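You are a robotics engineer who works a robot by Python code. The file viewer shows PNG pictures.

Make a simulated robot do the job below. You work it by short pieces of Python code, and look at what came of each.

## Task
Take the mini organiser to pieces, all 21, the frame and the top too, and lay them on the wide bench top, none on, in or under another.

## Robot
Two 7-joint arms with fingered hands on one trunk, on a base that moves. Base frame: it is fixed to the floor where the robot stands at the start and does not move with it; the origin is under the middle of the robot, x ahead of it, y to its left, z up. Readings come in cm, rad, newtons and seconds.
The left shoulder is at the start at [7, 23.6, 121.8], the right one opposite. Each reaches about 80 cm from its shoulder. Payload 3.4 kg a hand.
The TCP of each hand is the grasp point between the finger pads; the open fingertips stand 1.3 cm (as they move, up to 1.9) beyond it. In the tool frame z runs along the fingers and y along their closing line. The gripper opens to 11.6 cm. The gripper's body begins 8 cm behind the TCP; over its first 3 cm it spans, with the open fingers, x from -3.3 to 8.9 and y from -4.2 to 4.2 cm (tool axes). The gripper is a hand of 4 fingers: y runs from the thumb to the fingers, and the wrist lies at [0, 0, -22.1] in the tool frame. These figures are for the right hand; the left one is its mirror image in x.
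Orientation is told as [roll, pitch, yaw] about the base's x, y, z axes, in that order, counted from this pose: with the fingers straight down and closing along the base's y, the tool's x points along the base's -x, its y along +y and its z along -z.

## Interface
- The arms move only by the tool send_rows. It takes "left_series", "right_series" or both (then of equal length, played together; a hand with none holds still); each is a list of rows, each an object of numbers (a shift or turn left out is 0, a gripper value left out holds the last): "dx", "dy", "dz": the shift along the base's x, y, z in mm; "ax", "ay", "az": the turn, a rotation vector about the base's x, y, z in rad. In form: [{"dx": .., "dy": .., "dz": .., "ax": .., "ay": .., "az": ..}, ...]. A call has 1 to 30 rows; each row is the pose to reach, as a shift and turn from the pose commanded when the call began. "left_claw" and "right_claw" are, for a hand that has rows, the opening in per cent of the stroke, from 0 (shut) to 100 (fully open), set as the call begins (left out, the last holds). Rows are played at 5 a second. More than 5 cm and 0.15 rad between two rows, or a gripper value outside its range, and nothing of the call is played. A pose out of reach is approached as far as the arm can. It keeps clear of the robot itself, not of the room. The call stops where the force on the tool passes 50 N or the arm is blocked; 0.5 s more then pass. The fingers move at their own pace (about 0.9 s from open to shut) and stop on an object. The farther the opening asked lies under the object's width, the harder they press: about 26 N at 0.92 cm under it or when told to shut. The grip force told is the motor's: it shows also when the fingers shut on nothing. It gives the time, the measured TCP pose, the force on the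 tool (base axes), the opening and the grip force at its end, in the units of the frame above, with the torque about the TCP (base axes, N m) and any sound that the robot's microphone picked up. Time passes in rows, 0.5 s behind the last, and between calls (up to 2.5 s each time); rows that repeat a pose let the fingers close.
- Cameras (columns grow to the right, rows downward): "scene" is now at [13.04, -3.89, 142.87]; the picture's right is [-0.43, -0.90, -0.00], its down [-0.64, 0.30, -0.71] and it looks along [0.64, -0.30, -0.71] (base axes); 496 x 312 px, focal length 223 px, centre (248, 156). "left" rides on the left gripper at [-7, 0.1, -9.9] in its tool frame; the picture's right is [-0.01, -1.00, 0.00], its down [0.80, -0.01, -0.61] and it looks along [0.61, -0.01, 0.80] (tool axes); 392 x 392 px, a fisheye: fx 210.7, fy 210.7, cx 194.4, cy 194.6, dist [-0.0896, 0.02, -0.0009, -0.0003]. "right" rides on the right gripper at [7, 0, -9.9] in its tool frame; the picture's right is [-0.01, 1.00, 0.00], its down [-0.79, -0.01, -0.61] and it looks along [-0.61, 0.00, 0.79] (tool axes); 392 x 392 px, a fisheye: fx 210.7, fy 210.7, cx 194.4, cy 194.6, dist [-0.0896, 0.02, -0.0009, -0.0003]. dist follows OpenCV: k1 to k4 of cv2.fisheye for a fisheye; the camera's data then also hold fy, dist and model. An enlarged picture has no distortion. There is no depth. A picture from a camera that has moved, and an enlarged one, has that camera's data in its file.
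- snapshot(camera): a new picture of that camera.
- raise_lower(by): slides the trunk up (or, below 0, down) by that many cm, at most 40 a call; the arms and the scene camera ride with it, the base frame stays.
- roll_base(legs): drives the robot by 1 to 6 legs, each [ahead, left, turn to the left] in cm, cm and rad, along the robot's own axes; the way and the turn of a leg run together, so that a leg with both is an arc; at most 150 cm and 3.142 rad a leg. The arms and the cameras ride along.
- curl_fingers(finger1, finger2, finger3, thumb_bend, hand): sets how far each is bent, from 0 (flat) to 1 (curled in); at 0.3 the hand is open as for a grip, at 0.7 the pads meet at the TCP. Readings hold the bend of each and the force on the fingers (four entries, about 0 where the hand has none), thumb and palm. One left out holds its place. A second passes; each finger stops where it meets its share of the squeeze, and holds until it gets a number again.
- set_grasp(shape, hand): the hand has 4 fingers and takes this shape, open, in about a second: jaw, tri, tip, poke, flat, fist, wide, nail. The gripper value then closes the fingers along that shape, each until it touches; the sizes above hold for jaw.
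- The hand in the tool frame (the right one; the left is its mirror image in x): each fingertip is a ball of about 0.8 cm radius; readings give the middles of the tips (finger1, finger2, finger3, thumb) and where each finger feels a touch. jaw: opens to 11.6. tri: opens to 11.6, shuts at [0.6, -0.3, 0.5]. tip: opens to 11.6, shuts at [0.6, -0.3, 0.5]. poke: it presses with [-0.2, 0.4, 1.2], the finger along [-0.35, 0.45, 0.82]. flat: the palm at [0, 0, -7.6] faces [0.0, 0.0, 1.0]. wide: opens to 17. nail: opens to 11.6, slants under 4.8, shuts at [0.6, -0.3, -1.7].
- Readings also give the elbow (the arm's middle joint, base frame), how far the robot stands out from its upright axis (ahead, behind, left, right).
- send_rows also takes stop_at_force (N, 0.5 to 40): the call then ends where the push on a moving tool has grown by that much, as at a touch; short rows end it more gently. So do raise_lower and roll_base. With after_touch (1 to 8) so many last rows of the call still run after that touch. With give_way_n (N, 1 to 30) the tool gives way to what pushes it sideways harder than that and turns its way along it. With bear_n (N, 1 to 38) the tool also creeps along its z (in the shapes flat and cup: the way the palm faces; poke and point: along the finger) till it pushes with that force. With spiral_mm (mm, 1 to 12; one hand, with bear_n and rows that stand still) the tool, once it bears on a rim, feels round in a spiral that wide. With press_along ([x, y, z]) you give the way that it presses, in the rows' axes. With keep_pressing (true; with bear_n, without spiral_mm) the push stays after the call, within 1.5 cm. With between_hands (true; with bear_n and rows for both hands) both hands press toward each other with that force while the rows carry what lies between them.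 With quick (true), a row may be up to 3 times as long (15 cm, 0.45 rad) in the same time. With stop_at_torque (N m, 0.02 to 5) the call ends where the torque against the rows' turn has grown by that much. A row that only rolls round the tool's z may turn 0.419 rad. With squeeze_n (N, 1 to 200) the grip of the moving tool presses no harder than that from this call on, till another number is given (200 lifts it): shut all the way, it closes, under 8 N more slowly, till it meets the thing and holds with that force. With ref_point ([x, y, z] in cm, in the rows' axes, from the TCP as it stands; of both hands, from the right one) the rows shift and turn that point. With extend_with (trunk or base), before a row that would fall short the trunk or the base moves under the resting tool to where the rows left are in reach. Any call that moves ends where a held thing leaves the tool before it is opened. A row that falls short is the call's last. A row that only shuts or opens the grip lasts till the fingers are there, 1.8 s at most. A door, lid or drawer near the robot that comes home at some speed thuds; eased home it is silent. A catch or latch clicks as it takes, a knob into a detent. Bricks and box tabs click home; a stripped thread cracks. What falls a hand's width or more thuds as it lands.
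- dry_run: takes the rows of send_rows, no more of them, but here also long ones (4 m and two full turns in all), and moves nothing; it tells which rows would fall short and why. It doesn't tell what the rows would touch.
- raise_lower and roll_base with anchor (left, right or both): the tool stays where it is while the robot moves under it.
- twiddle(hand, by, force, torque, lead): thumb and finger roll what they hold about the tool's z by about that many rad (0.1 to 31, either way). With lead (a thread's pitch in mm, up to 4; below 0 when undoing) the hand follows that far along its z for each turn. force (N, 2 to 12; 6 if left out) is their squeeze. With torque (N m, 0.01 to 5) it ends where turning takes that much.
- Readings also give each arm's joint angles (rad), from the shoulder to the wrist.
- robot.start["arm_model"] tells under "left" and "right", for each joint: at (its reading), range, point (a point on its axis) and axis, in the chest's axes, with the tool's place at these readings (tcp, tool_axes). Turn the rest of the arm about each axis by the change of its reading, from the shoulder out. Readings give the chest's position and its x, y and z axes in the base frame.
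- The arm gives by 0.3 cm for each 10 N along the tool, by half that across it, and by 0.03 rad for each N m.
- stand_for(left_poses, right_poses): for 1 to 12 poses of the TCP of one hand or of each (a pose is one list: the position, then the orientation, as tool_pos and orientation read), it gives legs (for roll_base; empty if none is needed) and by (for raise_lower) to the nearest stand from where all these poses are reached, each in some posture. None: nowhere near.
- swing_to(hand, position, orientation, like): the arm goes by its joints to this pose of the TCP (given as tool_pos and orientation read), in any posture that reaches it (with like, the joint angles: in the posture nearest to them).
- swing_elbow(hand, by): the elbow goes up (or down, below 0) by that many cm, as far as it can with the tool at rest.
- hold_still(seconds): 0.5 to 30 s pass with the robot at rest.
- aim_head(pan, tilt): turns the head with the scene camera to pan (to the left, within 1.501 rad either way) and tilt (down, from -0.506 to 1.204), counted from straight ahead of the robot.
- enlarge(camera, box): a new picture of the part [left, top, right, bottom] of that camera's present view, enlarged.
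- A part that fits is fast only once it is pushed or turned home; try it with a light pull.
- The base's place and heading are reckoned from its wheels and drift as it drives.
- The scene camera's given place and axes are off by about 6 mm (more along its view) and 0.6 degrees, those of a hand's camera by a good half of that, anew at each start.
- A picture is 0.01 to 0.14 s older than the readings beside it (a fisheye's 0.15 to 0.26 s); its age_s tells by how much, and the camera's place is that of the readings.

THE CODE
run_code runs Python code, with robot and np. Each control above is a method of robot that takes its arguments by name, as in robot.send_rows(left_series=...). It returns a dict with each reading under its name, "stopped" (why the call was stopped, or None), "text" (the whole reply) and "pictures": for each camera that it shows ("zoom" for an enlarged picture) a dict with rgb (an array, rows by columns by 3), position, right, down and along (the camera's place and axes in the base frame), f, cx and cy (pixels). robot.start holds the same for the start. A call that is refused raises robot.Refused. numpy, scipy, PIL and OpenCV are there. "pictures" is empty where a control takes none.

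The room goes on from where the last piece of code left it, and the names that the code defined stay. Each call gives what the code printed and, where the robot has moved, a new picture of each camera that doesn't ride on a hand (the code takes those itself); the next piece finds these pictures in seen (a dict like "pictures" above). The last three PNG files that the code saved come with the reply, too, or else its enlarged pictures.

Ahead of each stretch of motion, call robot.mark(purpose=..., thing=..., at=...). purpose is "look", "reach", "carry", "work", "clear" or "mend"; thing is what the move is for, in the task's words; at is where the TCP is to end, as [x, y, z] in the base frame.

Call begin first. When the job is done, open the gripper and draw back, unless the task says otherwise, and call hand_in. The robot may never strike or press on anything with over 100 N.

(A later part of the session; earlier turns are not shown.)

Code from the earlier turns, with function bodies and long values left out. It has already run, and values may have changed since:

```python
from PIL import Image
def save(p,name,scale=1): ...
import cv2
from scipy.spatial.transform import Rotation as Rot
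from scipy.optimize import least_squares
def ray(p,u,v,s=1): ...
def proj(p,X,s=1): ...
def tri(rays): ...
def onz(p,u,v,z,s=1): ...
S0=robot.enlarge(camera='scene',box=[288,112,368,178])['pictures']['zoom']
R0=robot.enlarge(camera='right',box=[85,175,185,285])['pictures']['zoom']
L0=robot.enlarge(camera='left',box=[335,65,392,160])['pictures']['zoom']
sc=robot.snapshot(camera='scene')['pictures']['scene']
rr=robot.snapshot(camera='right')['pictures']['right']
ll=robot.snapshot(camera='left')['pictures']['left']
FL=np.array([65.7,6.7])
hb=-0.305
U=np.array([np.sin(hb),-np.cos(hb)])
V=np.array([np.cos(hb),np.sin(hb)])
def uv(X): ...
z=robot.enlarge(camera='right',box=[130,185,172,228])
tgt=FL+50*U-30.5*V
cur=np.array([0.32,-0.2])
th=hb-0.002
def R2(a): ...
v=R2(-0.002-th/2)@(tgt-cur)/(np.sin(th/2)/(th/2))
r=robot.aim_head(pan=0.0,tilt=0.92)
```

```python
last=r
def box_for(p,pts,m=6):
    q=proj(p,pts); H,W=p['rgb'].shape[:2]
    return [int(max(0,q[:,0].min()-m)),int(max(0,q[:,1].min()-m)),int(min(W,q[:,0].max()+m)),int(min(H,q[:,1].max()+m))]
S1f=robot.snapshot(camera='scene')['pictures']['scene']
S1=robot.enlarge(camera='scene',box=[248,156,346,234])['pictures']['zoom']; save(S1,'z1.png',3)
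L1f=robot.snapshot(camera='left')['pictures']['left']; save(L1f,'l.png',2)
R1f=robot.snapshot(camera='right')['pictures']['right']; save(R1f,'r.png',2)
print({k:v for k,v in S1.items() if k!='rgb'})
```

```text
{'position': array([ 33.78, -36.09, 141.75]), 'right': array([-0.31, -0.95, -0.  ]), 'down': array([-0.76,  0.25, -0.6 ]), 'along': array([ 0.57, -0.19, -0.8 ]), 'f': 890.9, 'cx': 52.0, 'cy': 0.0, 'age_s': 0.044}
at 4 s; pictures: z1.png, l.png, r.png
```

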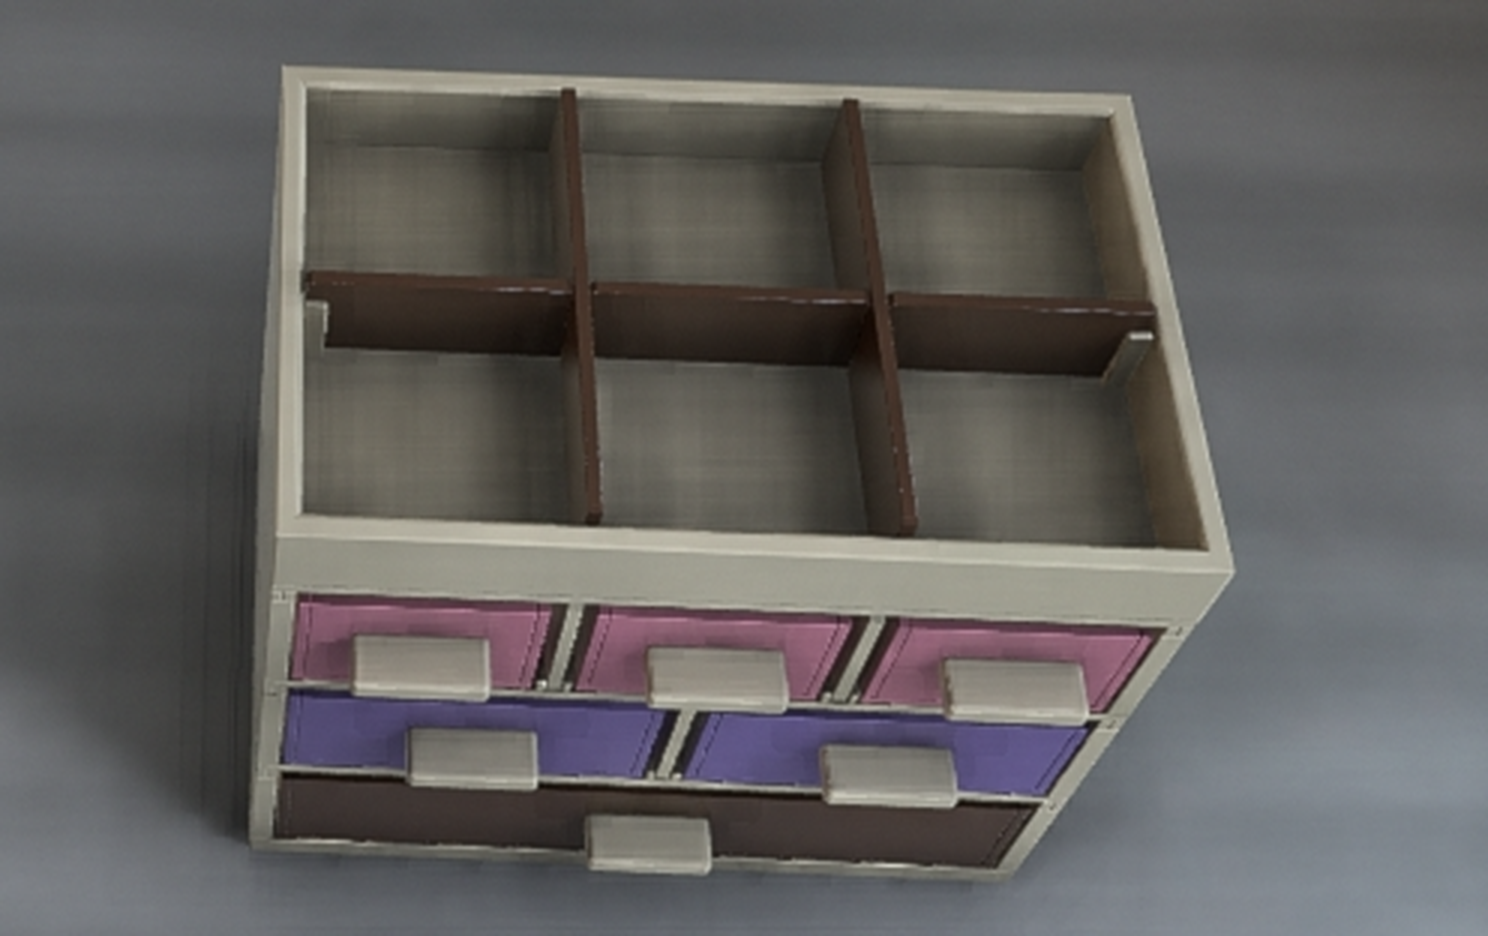

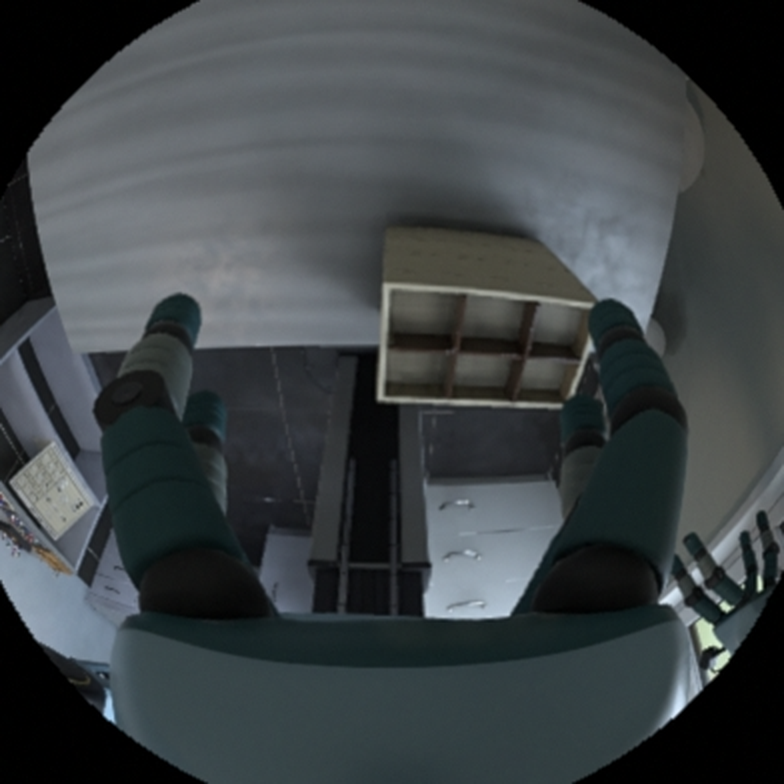

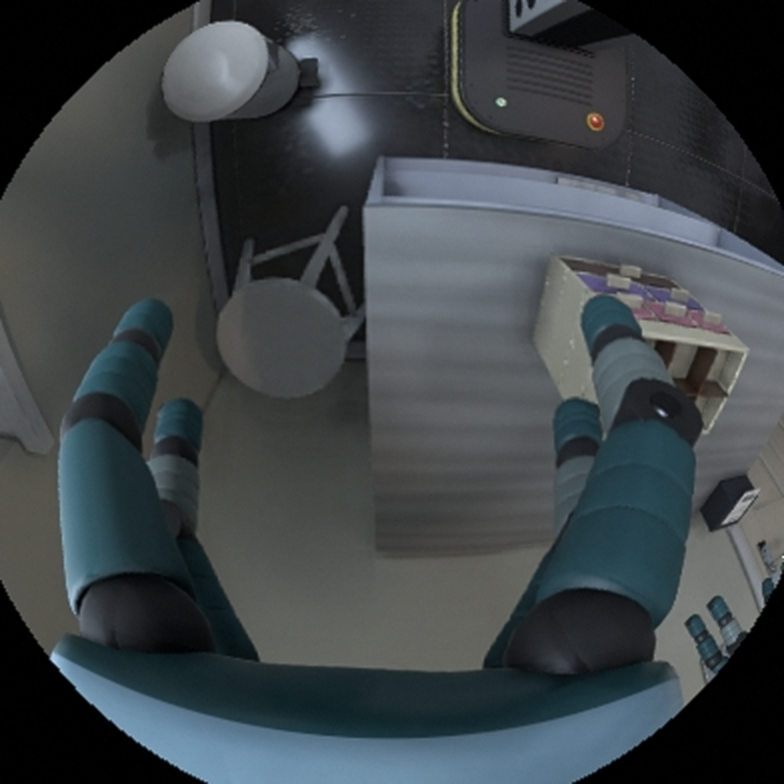

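```python
L1=robot.enlarge(camera='left',box=[180,108,304,212])['pictures']['zoom']; save(L1,'z1.png',3)
R1=robot.enlarge(camera='right',box=[262,120,380,222])['pictures']['zoom']; save(R1,'z2.png',3)
z=robot.enlarge(camera='left',box=[205,140,250,205])['pictures']['zoom']; save(z,'z3.png',3)
```

```text
at 4 s; pictures: z1.png, z2.png, z3.png
```

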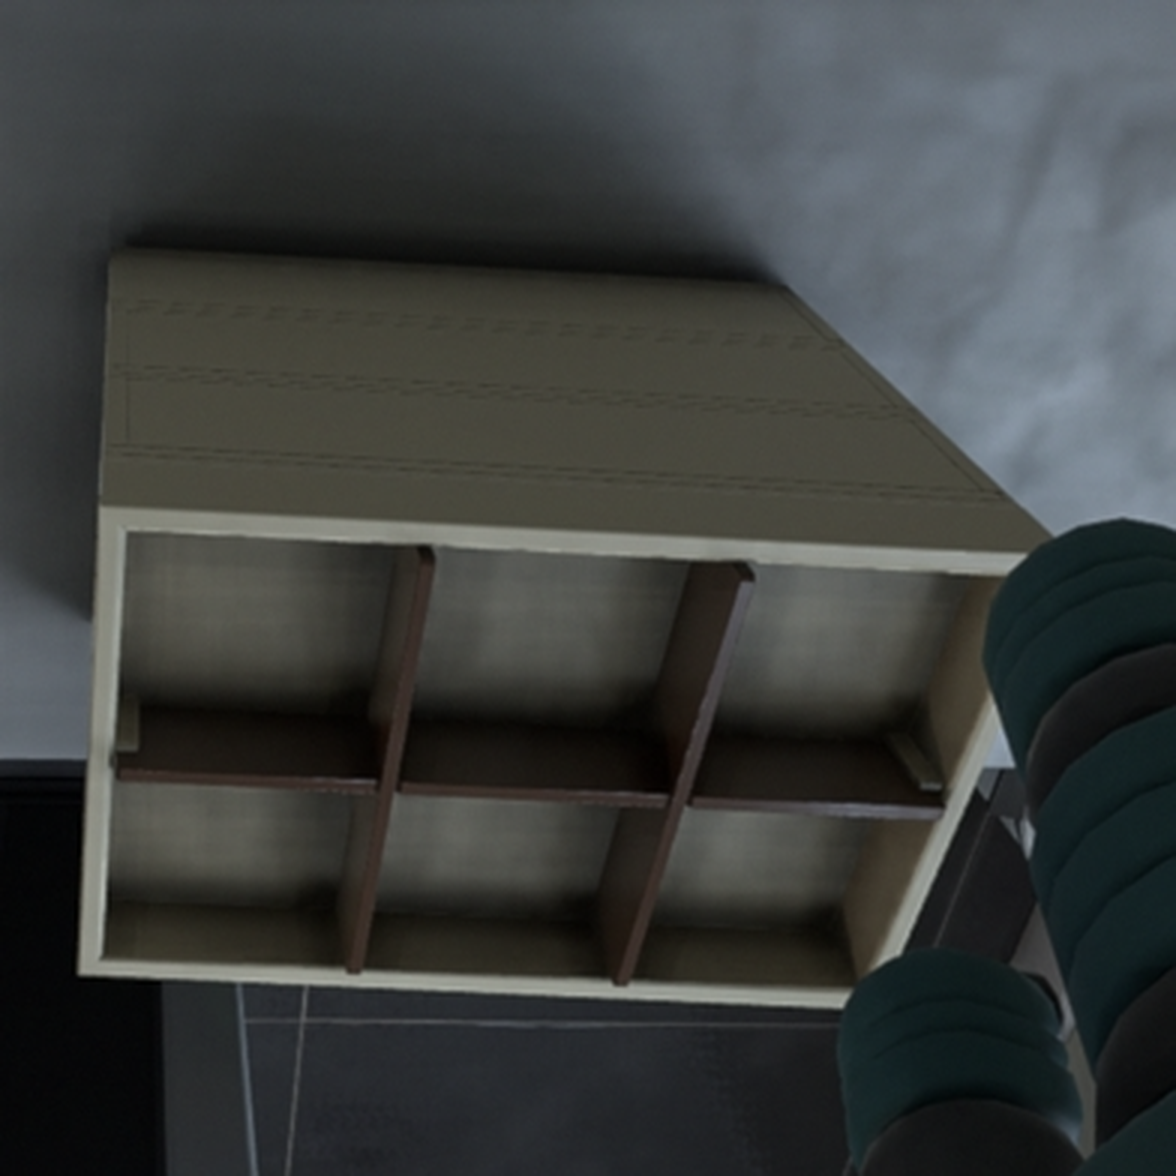

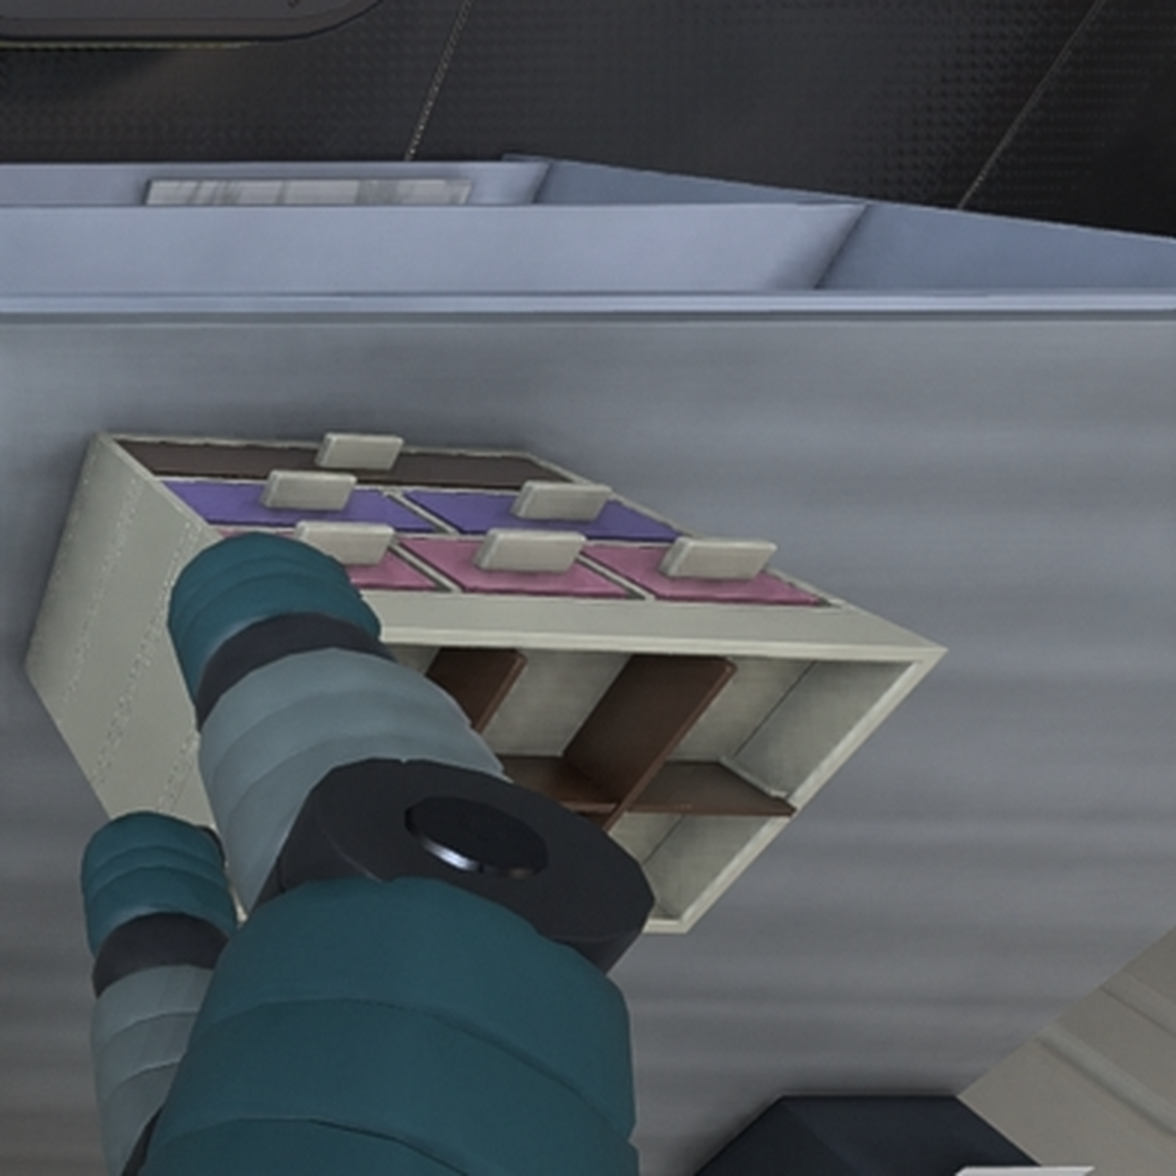

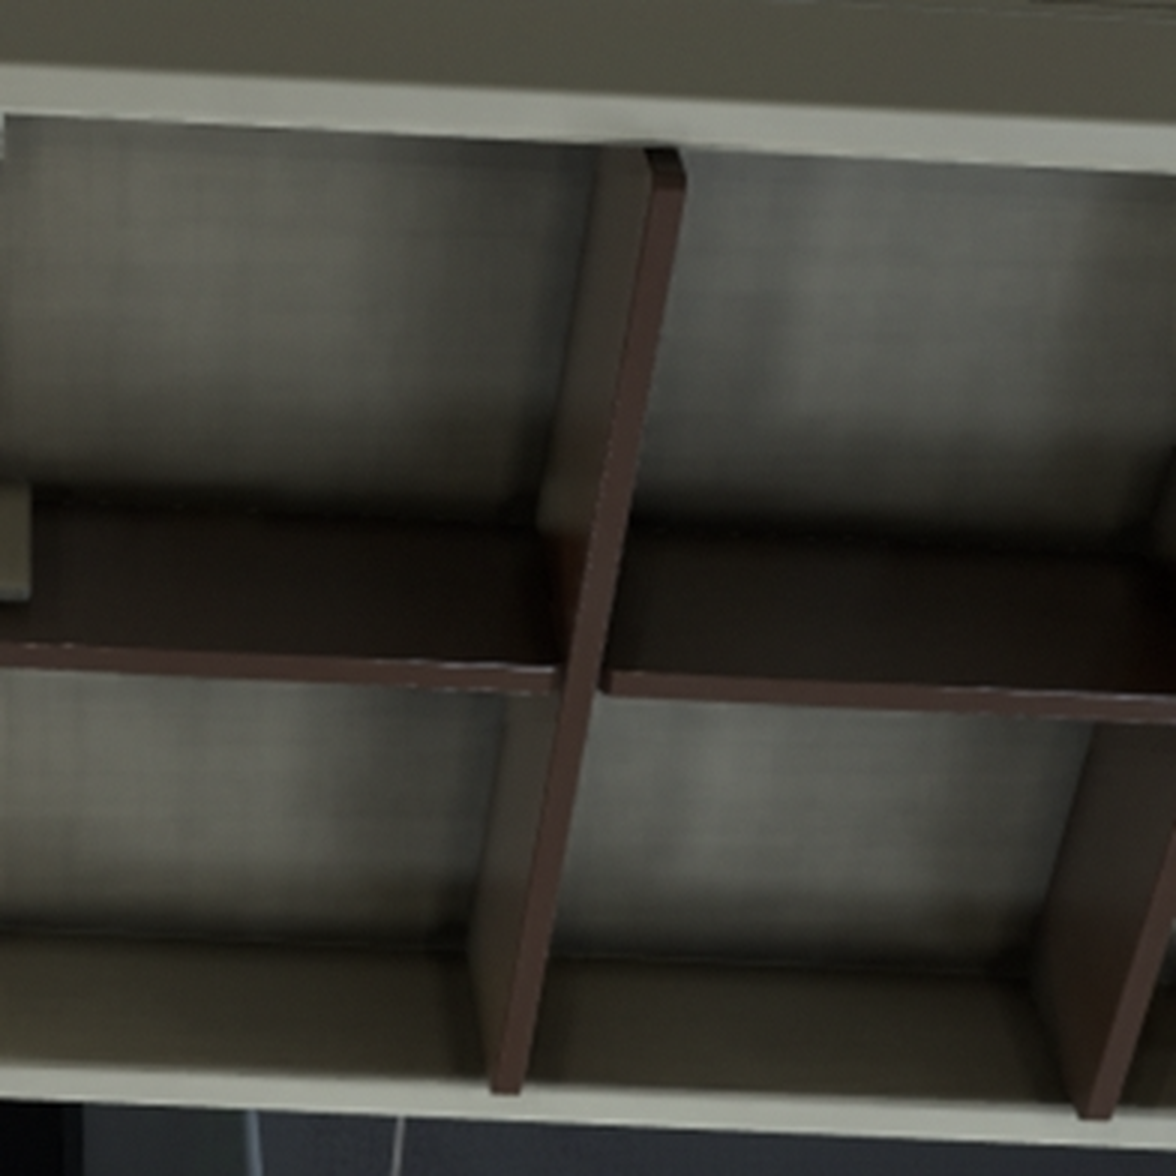

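```python
def camR(p): return np.stack([p['right'],p['down'],p['along']],1).astype(float)
def tag(p,cam,raw): 
    p['cam']=cam; p['R0']=camR(raw); return p
CAL={'scene':np.zeros(6),'left':np.zeros(6),'right':np.zeros(6)}
def corr(p,cal=None):
    c=(cal or CAL)[p['cam']]; q=dict(p); R0_=p['R0']
    E=Rot.from_rotvec(R0_@c[3:]).as_matrix()
    q['position']=np.array(p['position'])+R0_@c[:3]
    for k in('right','down','along'): q[k]=E@np.array(p[k])
    return q
tag(S0,'scene',sc);tag(R0,'right',rr);tag(L0,'left',ll);tag(S1,'scene',S1f);tag(L1,'left',L1f);tag(R1,'right',R1f)
tag(S1f,'scene',S1f);tag(L1f,'left',L1f);tag(R1f,'right',R1f)
names=['x','y','z','h','W','D','H','c1','c2','hd','dx','dy','dh']
x0=np.array([54.5,-44.7,78.5,-0.355,17.6,11,17.3,6,11.6,0.3,0,0,0])
def model(P,n):
    x,y,z,h,W,D,H,c1,c2,hd=P[:10]
    d={'TFL':(0,0,H),'TFR':(W,0,H),'TBL':(0,D,H),'TBR':(W,D,H),'BFL':(0,0,0),'BFR':(W,0,0),'BBL':(0,D,0),'BBR':(W,D,0),
       'c1f':(c1,0.55,H+hd),'c1b':(c1,D-0.55,H+hd),'c2f':(c2,0.55,H+hd),'c2b':(c2,D-0.55,H+hd),'ll':(0.55,D/2,H+hd),'lr':(W-0.55,D/2,H+hd)}[n]
    return np.array([x+d[0]*np.sin(h)+d[1]*np.cos(h),y-d[0]*np.cos(h)+d[1]*np.sin(h),z+d[2]])
OBS=[(S1,3,0,dict(TBL=(283,66),TBR=(1131,96),TFL=(277,535),TFR=(1235,573),BFL=(250,848),BFR=(1008,882),c1b=(568,90),c1f=(594,516),c2b=(850,100),c2f=(909,524),ll=(309,276),lr=(1152,305))),
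(L1,3,0,dict(TBL=(100,506),TFL=(79,974),BBL=(110,251),BBR=(787,287),c1b=(427,559),c1f=(353,972),c2b=(746,577),c2f=(621,984),ll=(119,776),lr=(942,813))),
(R1,3,0,dict(TFL=(947,649),TBL=(689,933),BFR=(100,432),BBR=(24,665),c1f=(732,667),c2f=(522,660),ll=(793,812))),
(S0,2.4,1,dict(TFL=(355,320),TFR=(953,285),TBL=(258,97),TBR=(805,68),BFL=(262,699),BBL=(186,475))),
(R0,2.4,1,dict(TFL=(725,587),TBL=(640,795),BFL=(789,197),BFR=(263,55))),
(L0,2.4,1,dict(TFL=(712,773),TFR=(890,893),BFL=(432,737),BBL=(592,549)))]
def res(x,show=False):
    P=x[:13]; cal={'scene':x[13:19],'left':x[19:25],'right':x[25:31]}; out=[]
    for p,s,old,pts in OBS:
        q=corr(p,cal)
        for n,(u,v) in pts.items():
            X=model(P,n)
            if old: X=X.copy(); X[:2]=R2(P[12])@(X[:2]-[21,-32])+[21,-32]+P[10:12]
            o,d=ray(q,u,v,s); e=np.cross(X-o,d); out+=list(e/0.06)
            if show: print(p['cam'],old,n,round(np.linalg.norm(e),2),end='; ')
    out+=list(P[10:12]/1.0)+[P[12]/0.02]
    out+=list(cal['scene']/[.5,.5,.8,.008,.008,.008])+list(cal['left']/[.25,.25,.35,.005,.005,.005])+list(cal['right']/[.25,.25,.35,.005,.005,.005])
    return np.array(out)
sol=least_squares(res,np.r_[x0,np.zeros(18)])
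res(sol.x,True); print()
sd=np.sqrt(np.diag(np.linalg.inv(sol.jac.T@sol.jac)))
for n,a,b in zip(names,sol.x,sd): print(n,round(a,3),round(b,3))
with np.printoptions(precision=4): print(sol.x[13:].reshape(3,6))
```

```text
scene 0 TBL 0.03; scene 0 TBR 0.03; scene 0 TFL 0.07; scene 0 TFR 0.04; scene 0 BFL 0.03; scene 0 BFR 0.03; scene 0 c1b 0.01; scene 0 c1f 0.08; scene 0 c2b 0.01; scene 0 c2f 0.02; scene 0 ll 0.05; scene 0 lr 0.13; left 0 TBL 0.04; left 0 TFL 0.01; left 0 BBL 0.07; left 0 BBR 0.04; left 0 c1b 0.01; left 0 c1f 0.06; left 0 c2b 0.03; left 0 c2f 0.07; left 0 ll 0.08; left 0 lr 0.03; right 0 TFL 0.06; right 0 TBL 0.09; right 0 BFR 0.11; right 0 BBR 0.19; right 0 c1f 0.03; right 0 c2f 0.04; right 0 ll 0.04; scene 1 TFL 0.03; scene 1 TFR 0.05; scene 1 TBL 0.02; scene 1 TBR 0.05; scene 1 BFL 0.03; scene 1 BBL 0.05; right 1 TFL 0.04; right 1 TBL 0.05; right 1 BFL 0.08; right 1 BFR 0.01; left 1 TFL 0.06; left 1 TFR 0.04; left 1 BFL 0.16; left 1 BBL 0.15; 
x 54.438 0.172
y -44.883 0.153
z 79.754 0.293
h -0.36 0.003
W 17.861 0.1
D 10.897 0.063
H 16.564 0.092
c1 5.981 0.048
c2 11.882 0.073
hd 0.262 0.038
dx -0.077 0.163
dy 0.206 0.213
dh 0.01 0.003
[[-0.2579  0.115  -0.7079  0.0096  0.0009 -0.0016]
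 [ 0.0652  0.043  -0.2764 -0.0033 -0.0058  0.0001]
 [ 0.3698 -0.1288  0.5248 -0.0016  0.0044  0.0019]]
at 4 s; pictures: none, as the robot has not moved
```

```python
CAL.update({'scene':sol.x[13:19].copy(),'left':sol.x[19:25].copy(),'right':sol.x[25:31].copy()})
OP=sol.x[:10].copy(); ZB=OP[2]
def O(a,b,z=0):
    x,y,z0,h=OP[:4]; return np.array([x+a*np.sin(h)+b*np.cos(h),y-a*np.cos(h)+b*np.sin(h),z0+z])
def toO(X):
    x,y,z0,h=OP[:4]; d=np.array(X)-[x,y,z0]; return np.array([d[0]*np.sin(h)-d[1]*np.cos(h),d[0]*np.cos(h)+d[1]*np.sin(h),d[2]])
def onO(p,u,v,s,axis,val):
    o,d=ray(corr(p),u,v,s); o1=toO(o); d1=toO(o+d)-o1; return o1+d1*(val-o1[axis])/d1[axis]
def shot(cam,pts=None,m=6,box=None):
    raw=robot.snapshot(camera=cam)['pictures'][cam]; tag(raw,cam,raw)
    if pts is None and box is None: return raw
    p=robot.enlarge(camera=cam,box=box or box_for(raw,pts,m))['pictures']['zoom']; return tag(p,cam,raw)
for n,(u,v) in dict(traybot=(700,608),sh3=(700,697),sh2=(700,785),floor=(500,851),up1=(573,606),up2=(874,619),up3=(688,712),p1l=(297,601),p1r=(553,611),p2l=(597,613),p2r=(850,624),p3l=(900,626),p3r=(1155,635)).items(): print(n,onO(S1,u,v,3,1,0))
print('tray floor/long div',onO(S1,450,351,3,1,5.3),'back',onO(S1,700,158,3,1,10.4))
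print('handle',onO(S1,650,650,3,1,0.0),onO(S1,784,654,3,1,0.0))
q=corr(S1f)
C=[onz(q,u,v,ZB) for u,v in [(65.5,244.3),(392.5,244.5),(339,101.5)]]; print(C)
FL=C[0][:2]; d=C[1][:2]-FL; BW=np.linalg.norm(d); U=d/BW; V=np.array([-U[1],U[0]]); hb=np.arctan2(V[1],V[0]); print('bench',BW,hb,uv(C[2]),'robot',uv([21.42,-31.64]))
def B(u,v,z=0): return np.r_[FL+u*U+v*V,ZB+z]
def toB(X): return np.r_[uv(X),X[2]-ZB]
print([toB(O(a,b)) for a,b in [(0,0),(17.9,0),(17.9,10.9),(0,10.9)]])
RREF=np.diag([-1.,1,-1])
def RM(rpy): return Rot.from_euler('xyz',rpy).as_matrix()@RREF
def RPY(R): return Rot.from_matrix(R@RREF).as_euler('xyz')
def Rz(a): return Rot.from_rotvec([0,0,a]).as_matrix()
def ORI(yaw,tilt=0,tdir=0):
    # vertical hand at yaw, then fingers lean by tilt toward heading tdir
    ax=np.array([np.sin(tdir),-np.cos(tdir),0]); return Rot.from_rotvec(ax*tilt).as_matrix()@Rz(yaw)@RREF
def pose(h): return np.array(last[h+'_tool_pos'],float),RM(last[h+'_orientation'])
from scipy.spatial.transform import Slerp
def plan(h,wps,start=None,acc=45.,wmax=0.68):
    # wps: (pos,R or None,speed cm/s,blend cm)
    p0,R0_=start or pose(h); P=[p0];Rs=[R0_];sp=[];bl=[0]
    for w in wps:
        P.append(np.array(w[0],float)); Rs.append(Rs[-1] if w[1] is None else w[1]); sp.append(w[2]); bl.append(w[3] if len(w)>3 else 0)
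    n=len(sp); rot=Rot.from_matrix(Rs); sl=Slerp(np.arange(n+1),rot)
    Ls=[np.linalg.norm(P[i+1]-P[i]) for i in range(n)]
    def lin(t): i=min(int(t),n-1); return P[i]+(P[i+1]-P[i])*(t-i)
    T=np.linspace(0,n,n*200+1); X=np.array([lin(t) for t in T]); Q=sl(T).as_quat()
    for i in range(1,n):
        if bl[i]>0:
            f0=min(0.5,bl[i]/max(Ls[i-1],1e-6)); f1=min(0.5,bl[i]/max(Ls[i],1e-6))
            idx=np.where((T>=i-f0)&(T<=i+f1))[0]; A,Cc=X[idx[0]].copy(),X[idx[-1]].copy()
            for k,j in enumerate(idx):
                s=k/(len(idx)-1); X[j]=(1-s)**2*A+2*s*(1-s)*P[i]+s*s*Cc
    RR=Rot.from_quat(Q); dl=np.linalg.norm(np.diff(X,axis=0),axis=1); da=(RR[1:]*RR[:-1].inv()).magnitude()
    seg=np.minimum((T[:-1]+1e-9).astype(int),n-1); vs=np.array(sp)[seg]
    ds=np.maximum(np.maximum(dl,da*23/wmax),1e-7); vl=np.minimum(23,ds/np.maximum(dl/vs,1e-9))
    v=np.r_[1.0,np.minimum(vl[:-1],vl[1:]),1.0]
    for i in range(len(ds)): v[i+1]=min(v[i+1],np.sqrt(v[i]**2+2*acc*ds[i]))
    for i in range(len(ds)-1,-1,-1): v[i]=min(v[i],np.sqrt(v[i+1]**2+2*acc*ds[i]))
    tt=np.r_[0,np.cumsum(2*ds/(v[:-1]+v[1:]))]; N=max(1,int(np.ceil(tt[-1]/0.2-0.05)))
    ts=np.linspace(0,tt[-1],N+1)[1:]; Tk=np.clip(np.interp(ts,tt,T),0,n)
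    Xk=np.stack([np.interp(ts,tt,X[:,k]) for k in range(3)],1); Rk=sl(Tk)
    rows=[]
    for x,r_ in zip(Xk,Rk):
        d=(x-p0)*10; a=(r_*rot[0].inv()).as_rotvec()
        rows.append(dict(dx=round(float(d[0]),2),dy=round(float(d[1]),2),dz=round(float(d[2]),2),ax=round(float(a[0]),4),ay=round(float(a[1]),4),az=round(float(a[2]),4)))
    return rows
def st(h,r=None):
    r=r or last; p=np.array(r[h+'_tool_pos'])
    print(f" {h} t={r['time']} O{toO(p)} B{toB(p)} rpy{np.array(r[h+'_orientation'])} F{r[h+'_force']} T{r[h+'_torque']} w={r[h+'_gripper_width']} g={r[h+'_grasp_force']} ff{r[h+'_finger forces']} q{np.array(r[h+'_joint angles'])}")
def extra(r):
    ks=[k for k in r if k not in robot.start]
    tx=[l for l in r['text'].split('\n') if not any(l.startswith(k+':') for k in robot.start)]
    if r['stopped'] or tx: print('  >>',r['stopped'],tx)
def go(left=None,right=None,lc=None,rc=None,quiet=False,**kw):
    global last
    a={}
    if left is not None: a['left_series']=left if isinstance(left[0],dict) else plan('left',left)
    if right is not None: a['right_series']=right if isinstance(right[0],dict) else plan('right',right)
    n=max(len(v) for v in a.values())
    for k in a: a[k]=a[k]+[a[k][-1]]*(n-len(a[k]))
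    if lc is not None: a['left_claw']=float(lc)
    if rc is not None: a['right_claw']=float(rc)
    last=robot.send_rows(**a,**kw); extra(last)
    if not quiet:
        if left is not None: st('left')
        if right is not None: st('right')
    return last
def still(n): return [dict(dx=0.0)]*n
def dry(h,wps):
    rows=[]; p0,R0_=pose(h)
    for w in wps:
        d=(np.array(w[0])-p0)*10; a=Rot.from_matrix(w[1]@R0_.T).as_rotvec()
        rows.append(dict(zip(['dx','dy','dz','ax','ay','az'],[float(x) for x in np.r_[d,a]])))
    r=robot.dry_run(**{h+'_series':rows}); print(h,r['text']); return r
ho=OP[3]; T45=np.radians(45)
dry('left',[(O(5.98,5.45,21),ORI(ho)),(O(5.98,5.45,16.3),ORI(ho)),(O(5.98,5.45,22),ORI(ho)),(B(20,44,2),ORI(hb+np.pi/2,T45,hb))])
dry('left',[(O(5.98,5.45,22),ORI(ho)),(B(20,44,2),ORI(hb-np.pi/2,T45,hb))])
dry('right',[(O(11.9,5.45,22),ORI(ho)),(B(76,44,2),ORI(hb+np.pi/2,T45,hb))])
dry('right',[(O(11.9,5.45,22),ORI(ho)),(B(76,44,2),ORI(hb-np.pi/2,T45,hb))])
```

```text
traybot [ 8.37  0.   14.05]
sh3 [9.04 0.   9.85]
sh2 [9.8  0.   5.13]
floor [5.84 0.   0.59]
up1 [ 5.92  0.   13.9 ]
up2 [11.77  0.   13.89]
up3 [8.92 0.   9.06]
p1l [ 0.54 -0.   13.61]
p1r [ 5.56 -0.   13.64]
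p2l [ 6.42  0.   13.64]
p2r [11.36 -0.   13.62]
p3l [12.33  0.   13.62]
p3r [17.26  0.   13.7 ]
tray floor/long div [ 3.59  5.3  14.46] back [ 9.13 10.4  14.42]
handle [ 7.69  0.   12.03] [10.36  0.   12.11]
[array([65.85,  5.84, 79.75]), array([ 38.31, -78.53,  79.75]), array([ 95.65, -97.84,  79.75])]
bench 88.7550427541368 -0.3155306021903077 [89.32 60.5 ] robot [ 49.42 -30.6 ]
[array([51.77,  4.89,  0.  ]), array([69.65,  4.09,  0.  ]), array([70.14, 14.98,  0.  ]), array([52.25, 15.78,  0.  ])]
left every row is in reach
left fingertips at the last pose, as now bent (base frame): [[97.8, -23.5, 76.8], [96.7, -27.1, 76.8], [105.5, -30.0, 86.1], [106.7, -26.4, 86.1]]
left every row is in reach
left fingertips at the last pose, as now bent (base frame): [[105.6, -30.0, 86.1], [106.7, -26.4, 86.1], [97.8, -23.5, 76.8], [96.7, -27.1, 76.8]]
right every row is in reach
right fingertips at the last pose, as now bent (base frame): [[79.3, -80.5, 76.8], [80.5, -76.9, 76.8], [89.4, -79.8, 86.1], [88.2, -83.4, 86.1]]
right right hand would fall short: row 2 (row 2: joint 5, 7 at its end (1 is at the shoulder); short by 3.3 cm and 0.157 rad; another posture of the arm reaches the last pose; with extend_with the robot looks for a place from which the rows are in reach)
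right fingertips at the last pose, as now bent (base frame): [[89.4, -79.8, 86.1], [88.2, -83.4, 86.1], [79.3, -80.5, 76.8], [80.5, -76.9, 76.8]]
at 4 s; pictures: scene
```

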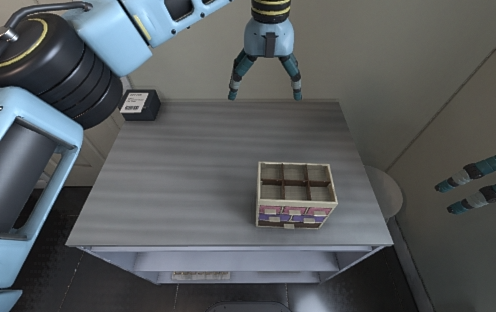

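```python
def mark(p,t,X): robot.mark(purpose=p,thing=t,at=[round(float(x),1) for x in X])
def tips(h,r=None):
    r=r or last; p=np.array(r[h+'_tool_pos']); R=RM(r[h+'_orientation']); return p+np.array(r[h+'_fingertips'])@R.T
def over(p,name,pts=(),segs=(),s=3,balls=()):
    im=np.array(Image.fromarray(np.asarray(p['rgb']).astype(np.uint8)).resize((int(p['rgb'].shape[1]*s),int(p['rgb'].shape[0]*s)),Image.LANCZOS)); q=corr(p)
    for X in pts:
        u,v=proj(q,X,s)[0]; cv2.circle(im,(int(round(u)),int(round(v))),3,(255,0,0),-1)
    for A,Bb in segs:
        uvs=proj(q,np.linspace(A,Bb,12),s); cv2.polylines(im,[np.round(uvs).astype(np.int32)],False,(0,255,0),1)
    for X in balls:
        u,v=proj(q,X,s)[0]; rad=0.8/np.linalg.norm(X-q['position'])*q['f']*s; cv2.circle(im,(int(round(u)),int(round(v))),int(rad),(255,255,0),1)
    Image.fromarray(im).save(name)
def rect(a0,a1,b0,b1,z): 
    c=[O(a0,b0,z),O(a1,b0,z),O(a1,b1,z),O(a0,b1,z)]; return [(c[i],c[(i+1)%4]) for i in range(4)]
mark('reach','short divider of the top',O(5.98,5.45,16.6))
go(left=[(O(5.98,5.45,27),ORI(ho),22,6),(O(5.98,5.45,20),None,15)],lc=24)
print(last['left_fingertips'],[toO(t) for t in tips('left')])
segs=rect(0,17.86,0,10.9,16.56)+[(O(5.98,.55,16.83),O(5.98,10.35,16.83)),(O(.55,5.45,16.83),O(17.3,5.45,16.83))]
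pts=[O(a,b,z) for a in(0,12) for b in (0,11) for z in (16,23)]
L2=shot('left',pts); over(L2,'z1.png',segs=segs,balls=tips('left'))
R2_=shot('right',pts); over(R2_,'z2.png',segs=segs,balls=tips('left'))
S2=shot('scene',pts); over(S2,'z3.png',segs=segs,balls=tips('left'))
```

```text
>> None ["left joints allow a turn about the tool's z of: [2.793, -3.142]"]
 left t=7.0 O[ 5.9   5.44 20.07] B[57.9  10.06 20.07] rpy[ 0.    0.   -0.36] F[-0.4, 0.7, 0.4] T[0.0, 0.02, -0.01] w=2.77 g=0.1 ff[0.1, 0.1, 0.0, 0.1, 0.1, 0.1] q[ 1.55  0.03 -1.54  1.5  -1.59  1.59 -0.14]
[[-1.91, 2.2, 0.46], [1.83, 2.11, 0.49], [1.99, -2.21, 0.49], [-1.89, -2.18, 0.58]] [array([ 3.69,  7.34, 19.61]), array([ 3.79,  3.6 , 19.58]), array([ 8.11,  3.46, 19.58]), array([ 8.07,  7.34, 19.48])]
at 7 s; pictures: scene, z1.png, z2.png, z3.png
```

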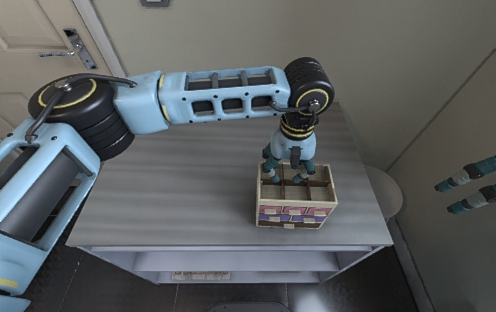

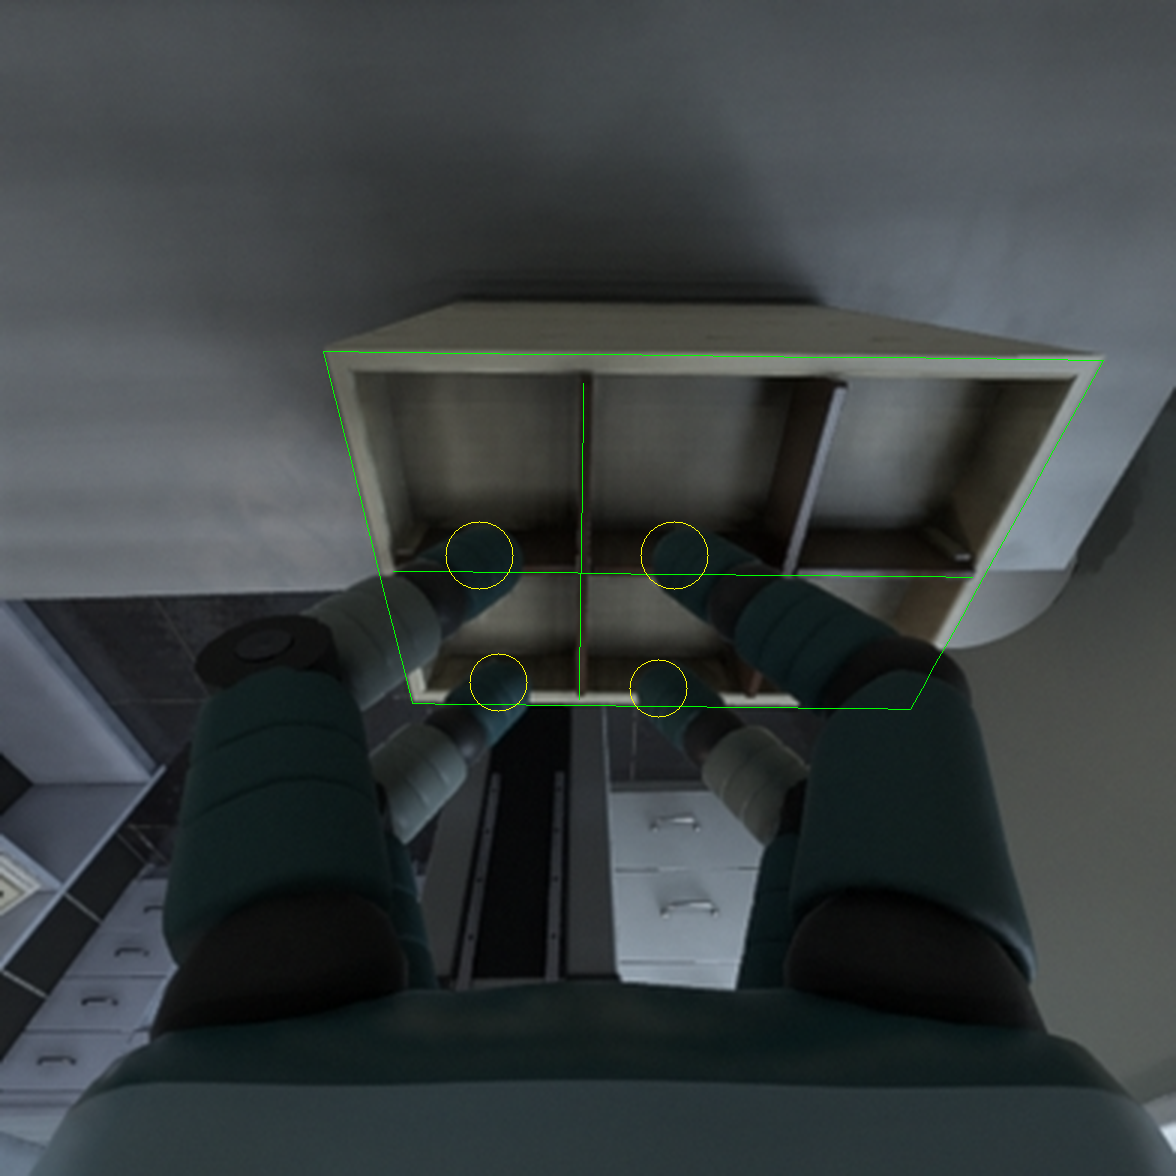

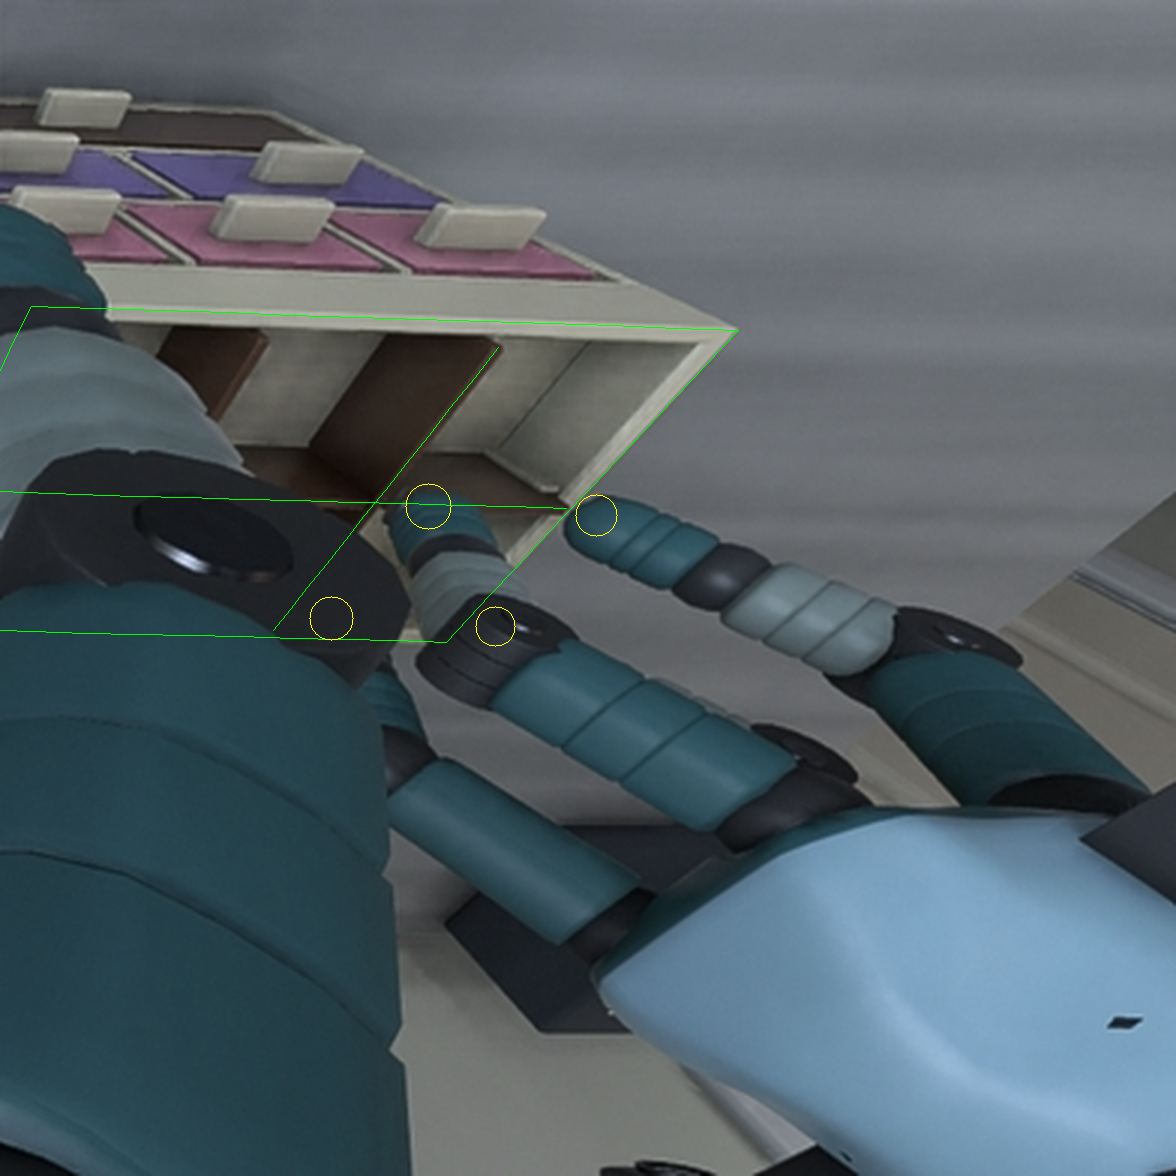

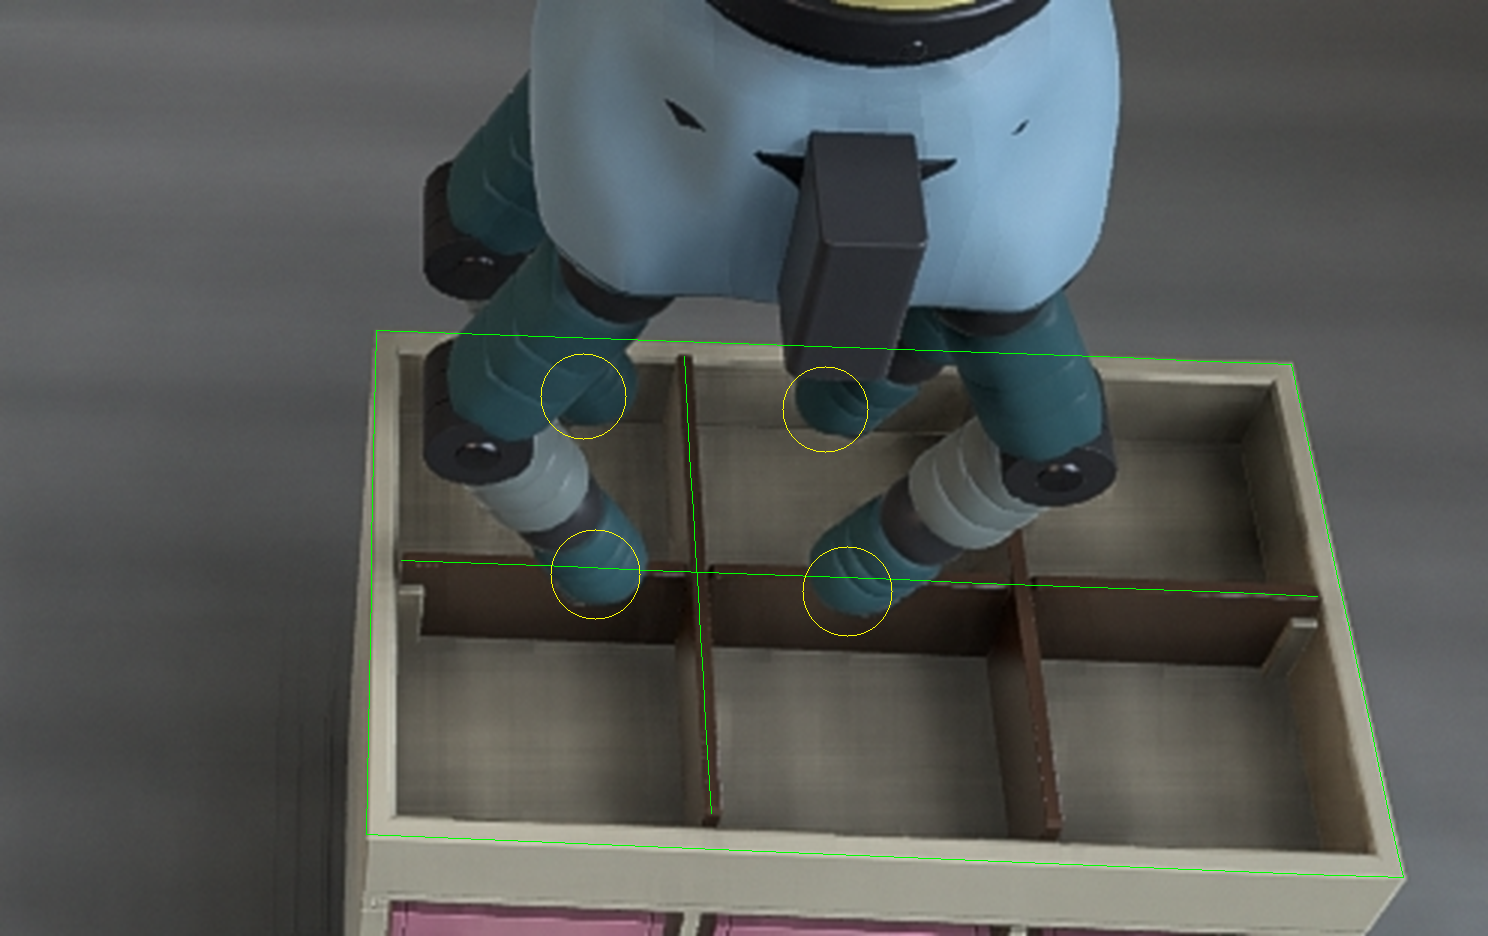

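```python
X,e=tri([ray(corr(S2),478,458,3),ray(corr(R2_),958,630,3)]); p,R=pose('left'); print('knuckle tool',R.T@(X-p),e)
go(left=[(O(6.0,5.45,16.5),ORI(ho),4)],stop_at_force=5)
go(left=still(2),lc=0,squeeze_n=14)
print(last['left_fingertips'])
mark('carry','short divider of the top',B(20,44,2.6))
go(left=[(O(6.0,5.45,20.0),ORI(ho),3)],stop_at_force=5)
pts=[O(a,b,z) for a in(0,18) for b in (0,11) for z in (14,21)]
save(shot('scene',pts),'z1.png',2.5); save(shot('right',pts),'z2.png',2.5)
```

```text
knuckle tool [ 2.76  4.46 -4.3 ] [0.01, 0.01]
  >> None ["left joints allow a turn about the tool's z of: [2.793, -3.142]"]
 left t=8.9 O[ 6.02  5.25 16.57] B[58.02  9.87 16.57] rpy[-0.    0.   -0.37] F[-0.6, 0.4, 0.0] T[-0.02, 0.04, -0.03] w=2.77 g=0.1 ff[0.0, 0.0, 0.0, 0.1, 0.0, 0.0] q[ 1.5   0.04 -1.59  1.5  -1.64  1.53 -0.15]
  >> None ['left_mean force: [0.0, -0.17, 0.07]', 'left_touch: [[-1.94, 0.41, 0.36], [1.88, 0.12, 0.41], [1.92, -0.19, 0.46], [-1.84, 0.13, 0.38]]', 'right_mean force: [0.25, -0.03, 0.12]', "left joints allow a turn about the tool's z of: [2.793, -3.142]"]
 left t=10.7 O[ 6.05  5.25 16.55] B[58.05  9.87 16.55] rpy[-0.    0.   -0.37] F[0.1, -1.3, 0.6] T[-0.04, -0.04, -0.05] w=0.0 g=14.5 ff[13.6, 12.5, 12.2, 0.0, 14.4, 0.0] q[ 1.5   0.04 -1.59  1.5  -1.64  1.53 -0.15]
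[[-1.94, 1.03, 0.47], [1.89, 0.61, 0.39], [1.9, -0.7, 0.37], [-1.92, -0.4, 0.43]]
  >> None ['left_touch: [[-1.85, 0.42, 0.55], [1.86, 0.13, 0.42], [1.81, -0.2, 0.42], [-1.83, 0.01, 0.43]]', "left joints allow a turn about the tool's z of: [2.793, -3.142]"]
 left t=12.6 O[ 5.96  5.53 19.94] B[57.97 10.15 19.94] rpy[-0.01 -0.   -0.36] F[0.7, -0.5, -0.6] T[0.01, 0.0, 0.0] w=0.0 g=13.9 ff[13.6, 13.0, 12.4, 0.0, 14.2, 0.1] q[ 1.55  0.04 -1.55  1.5  -1.59  1.59 -0.15]
at 13 s; pictures: scene, z1.png, z2.png
```

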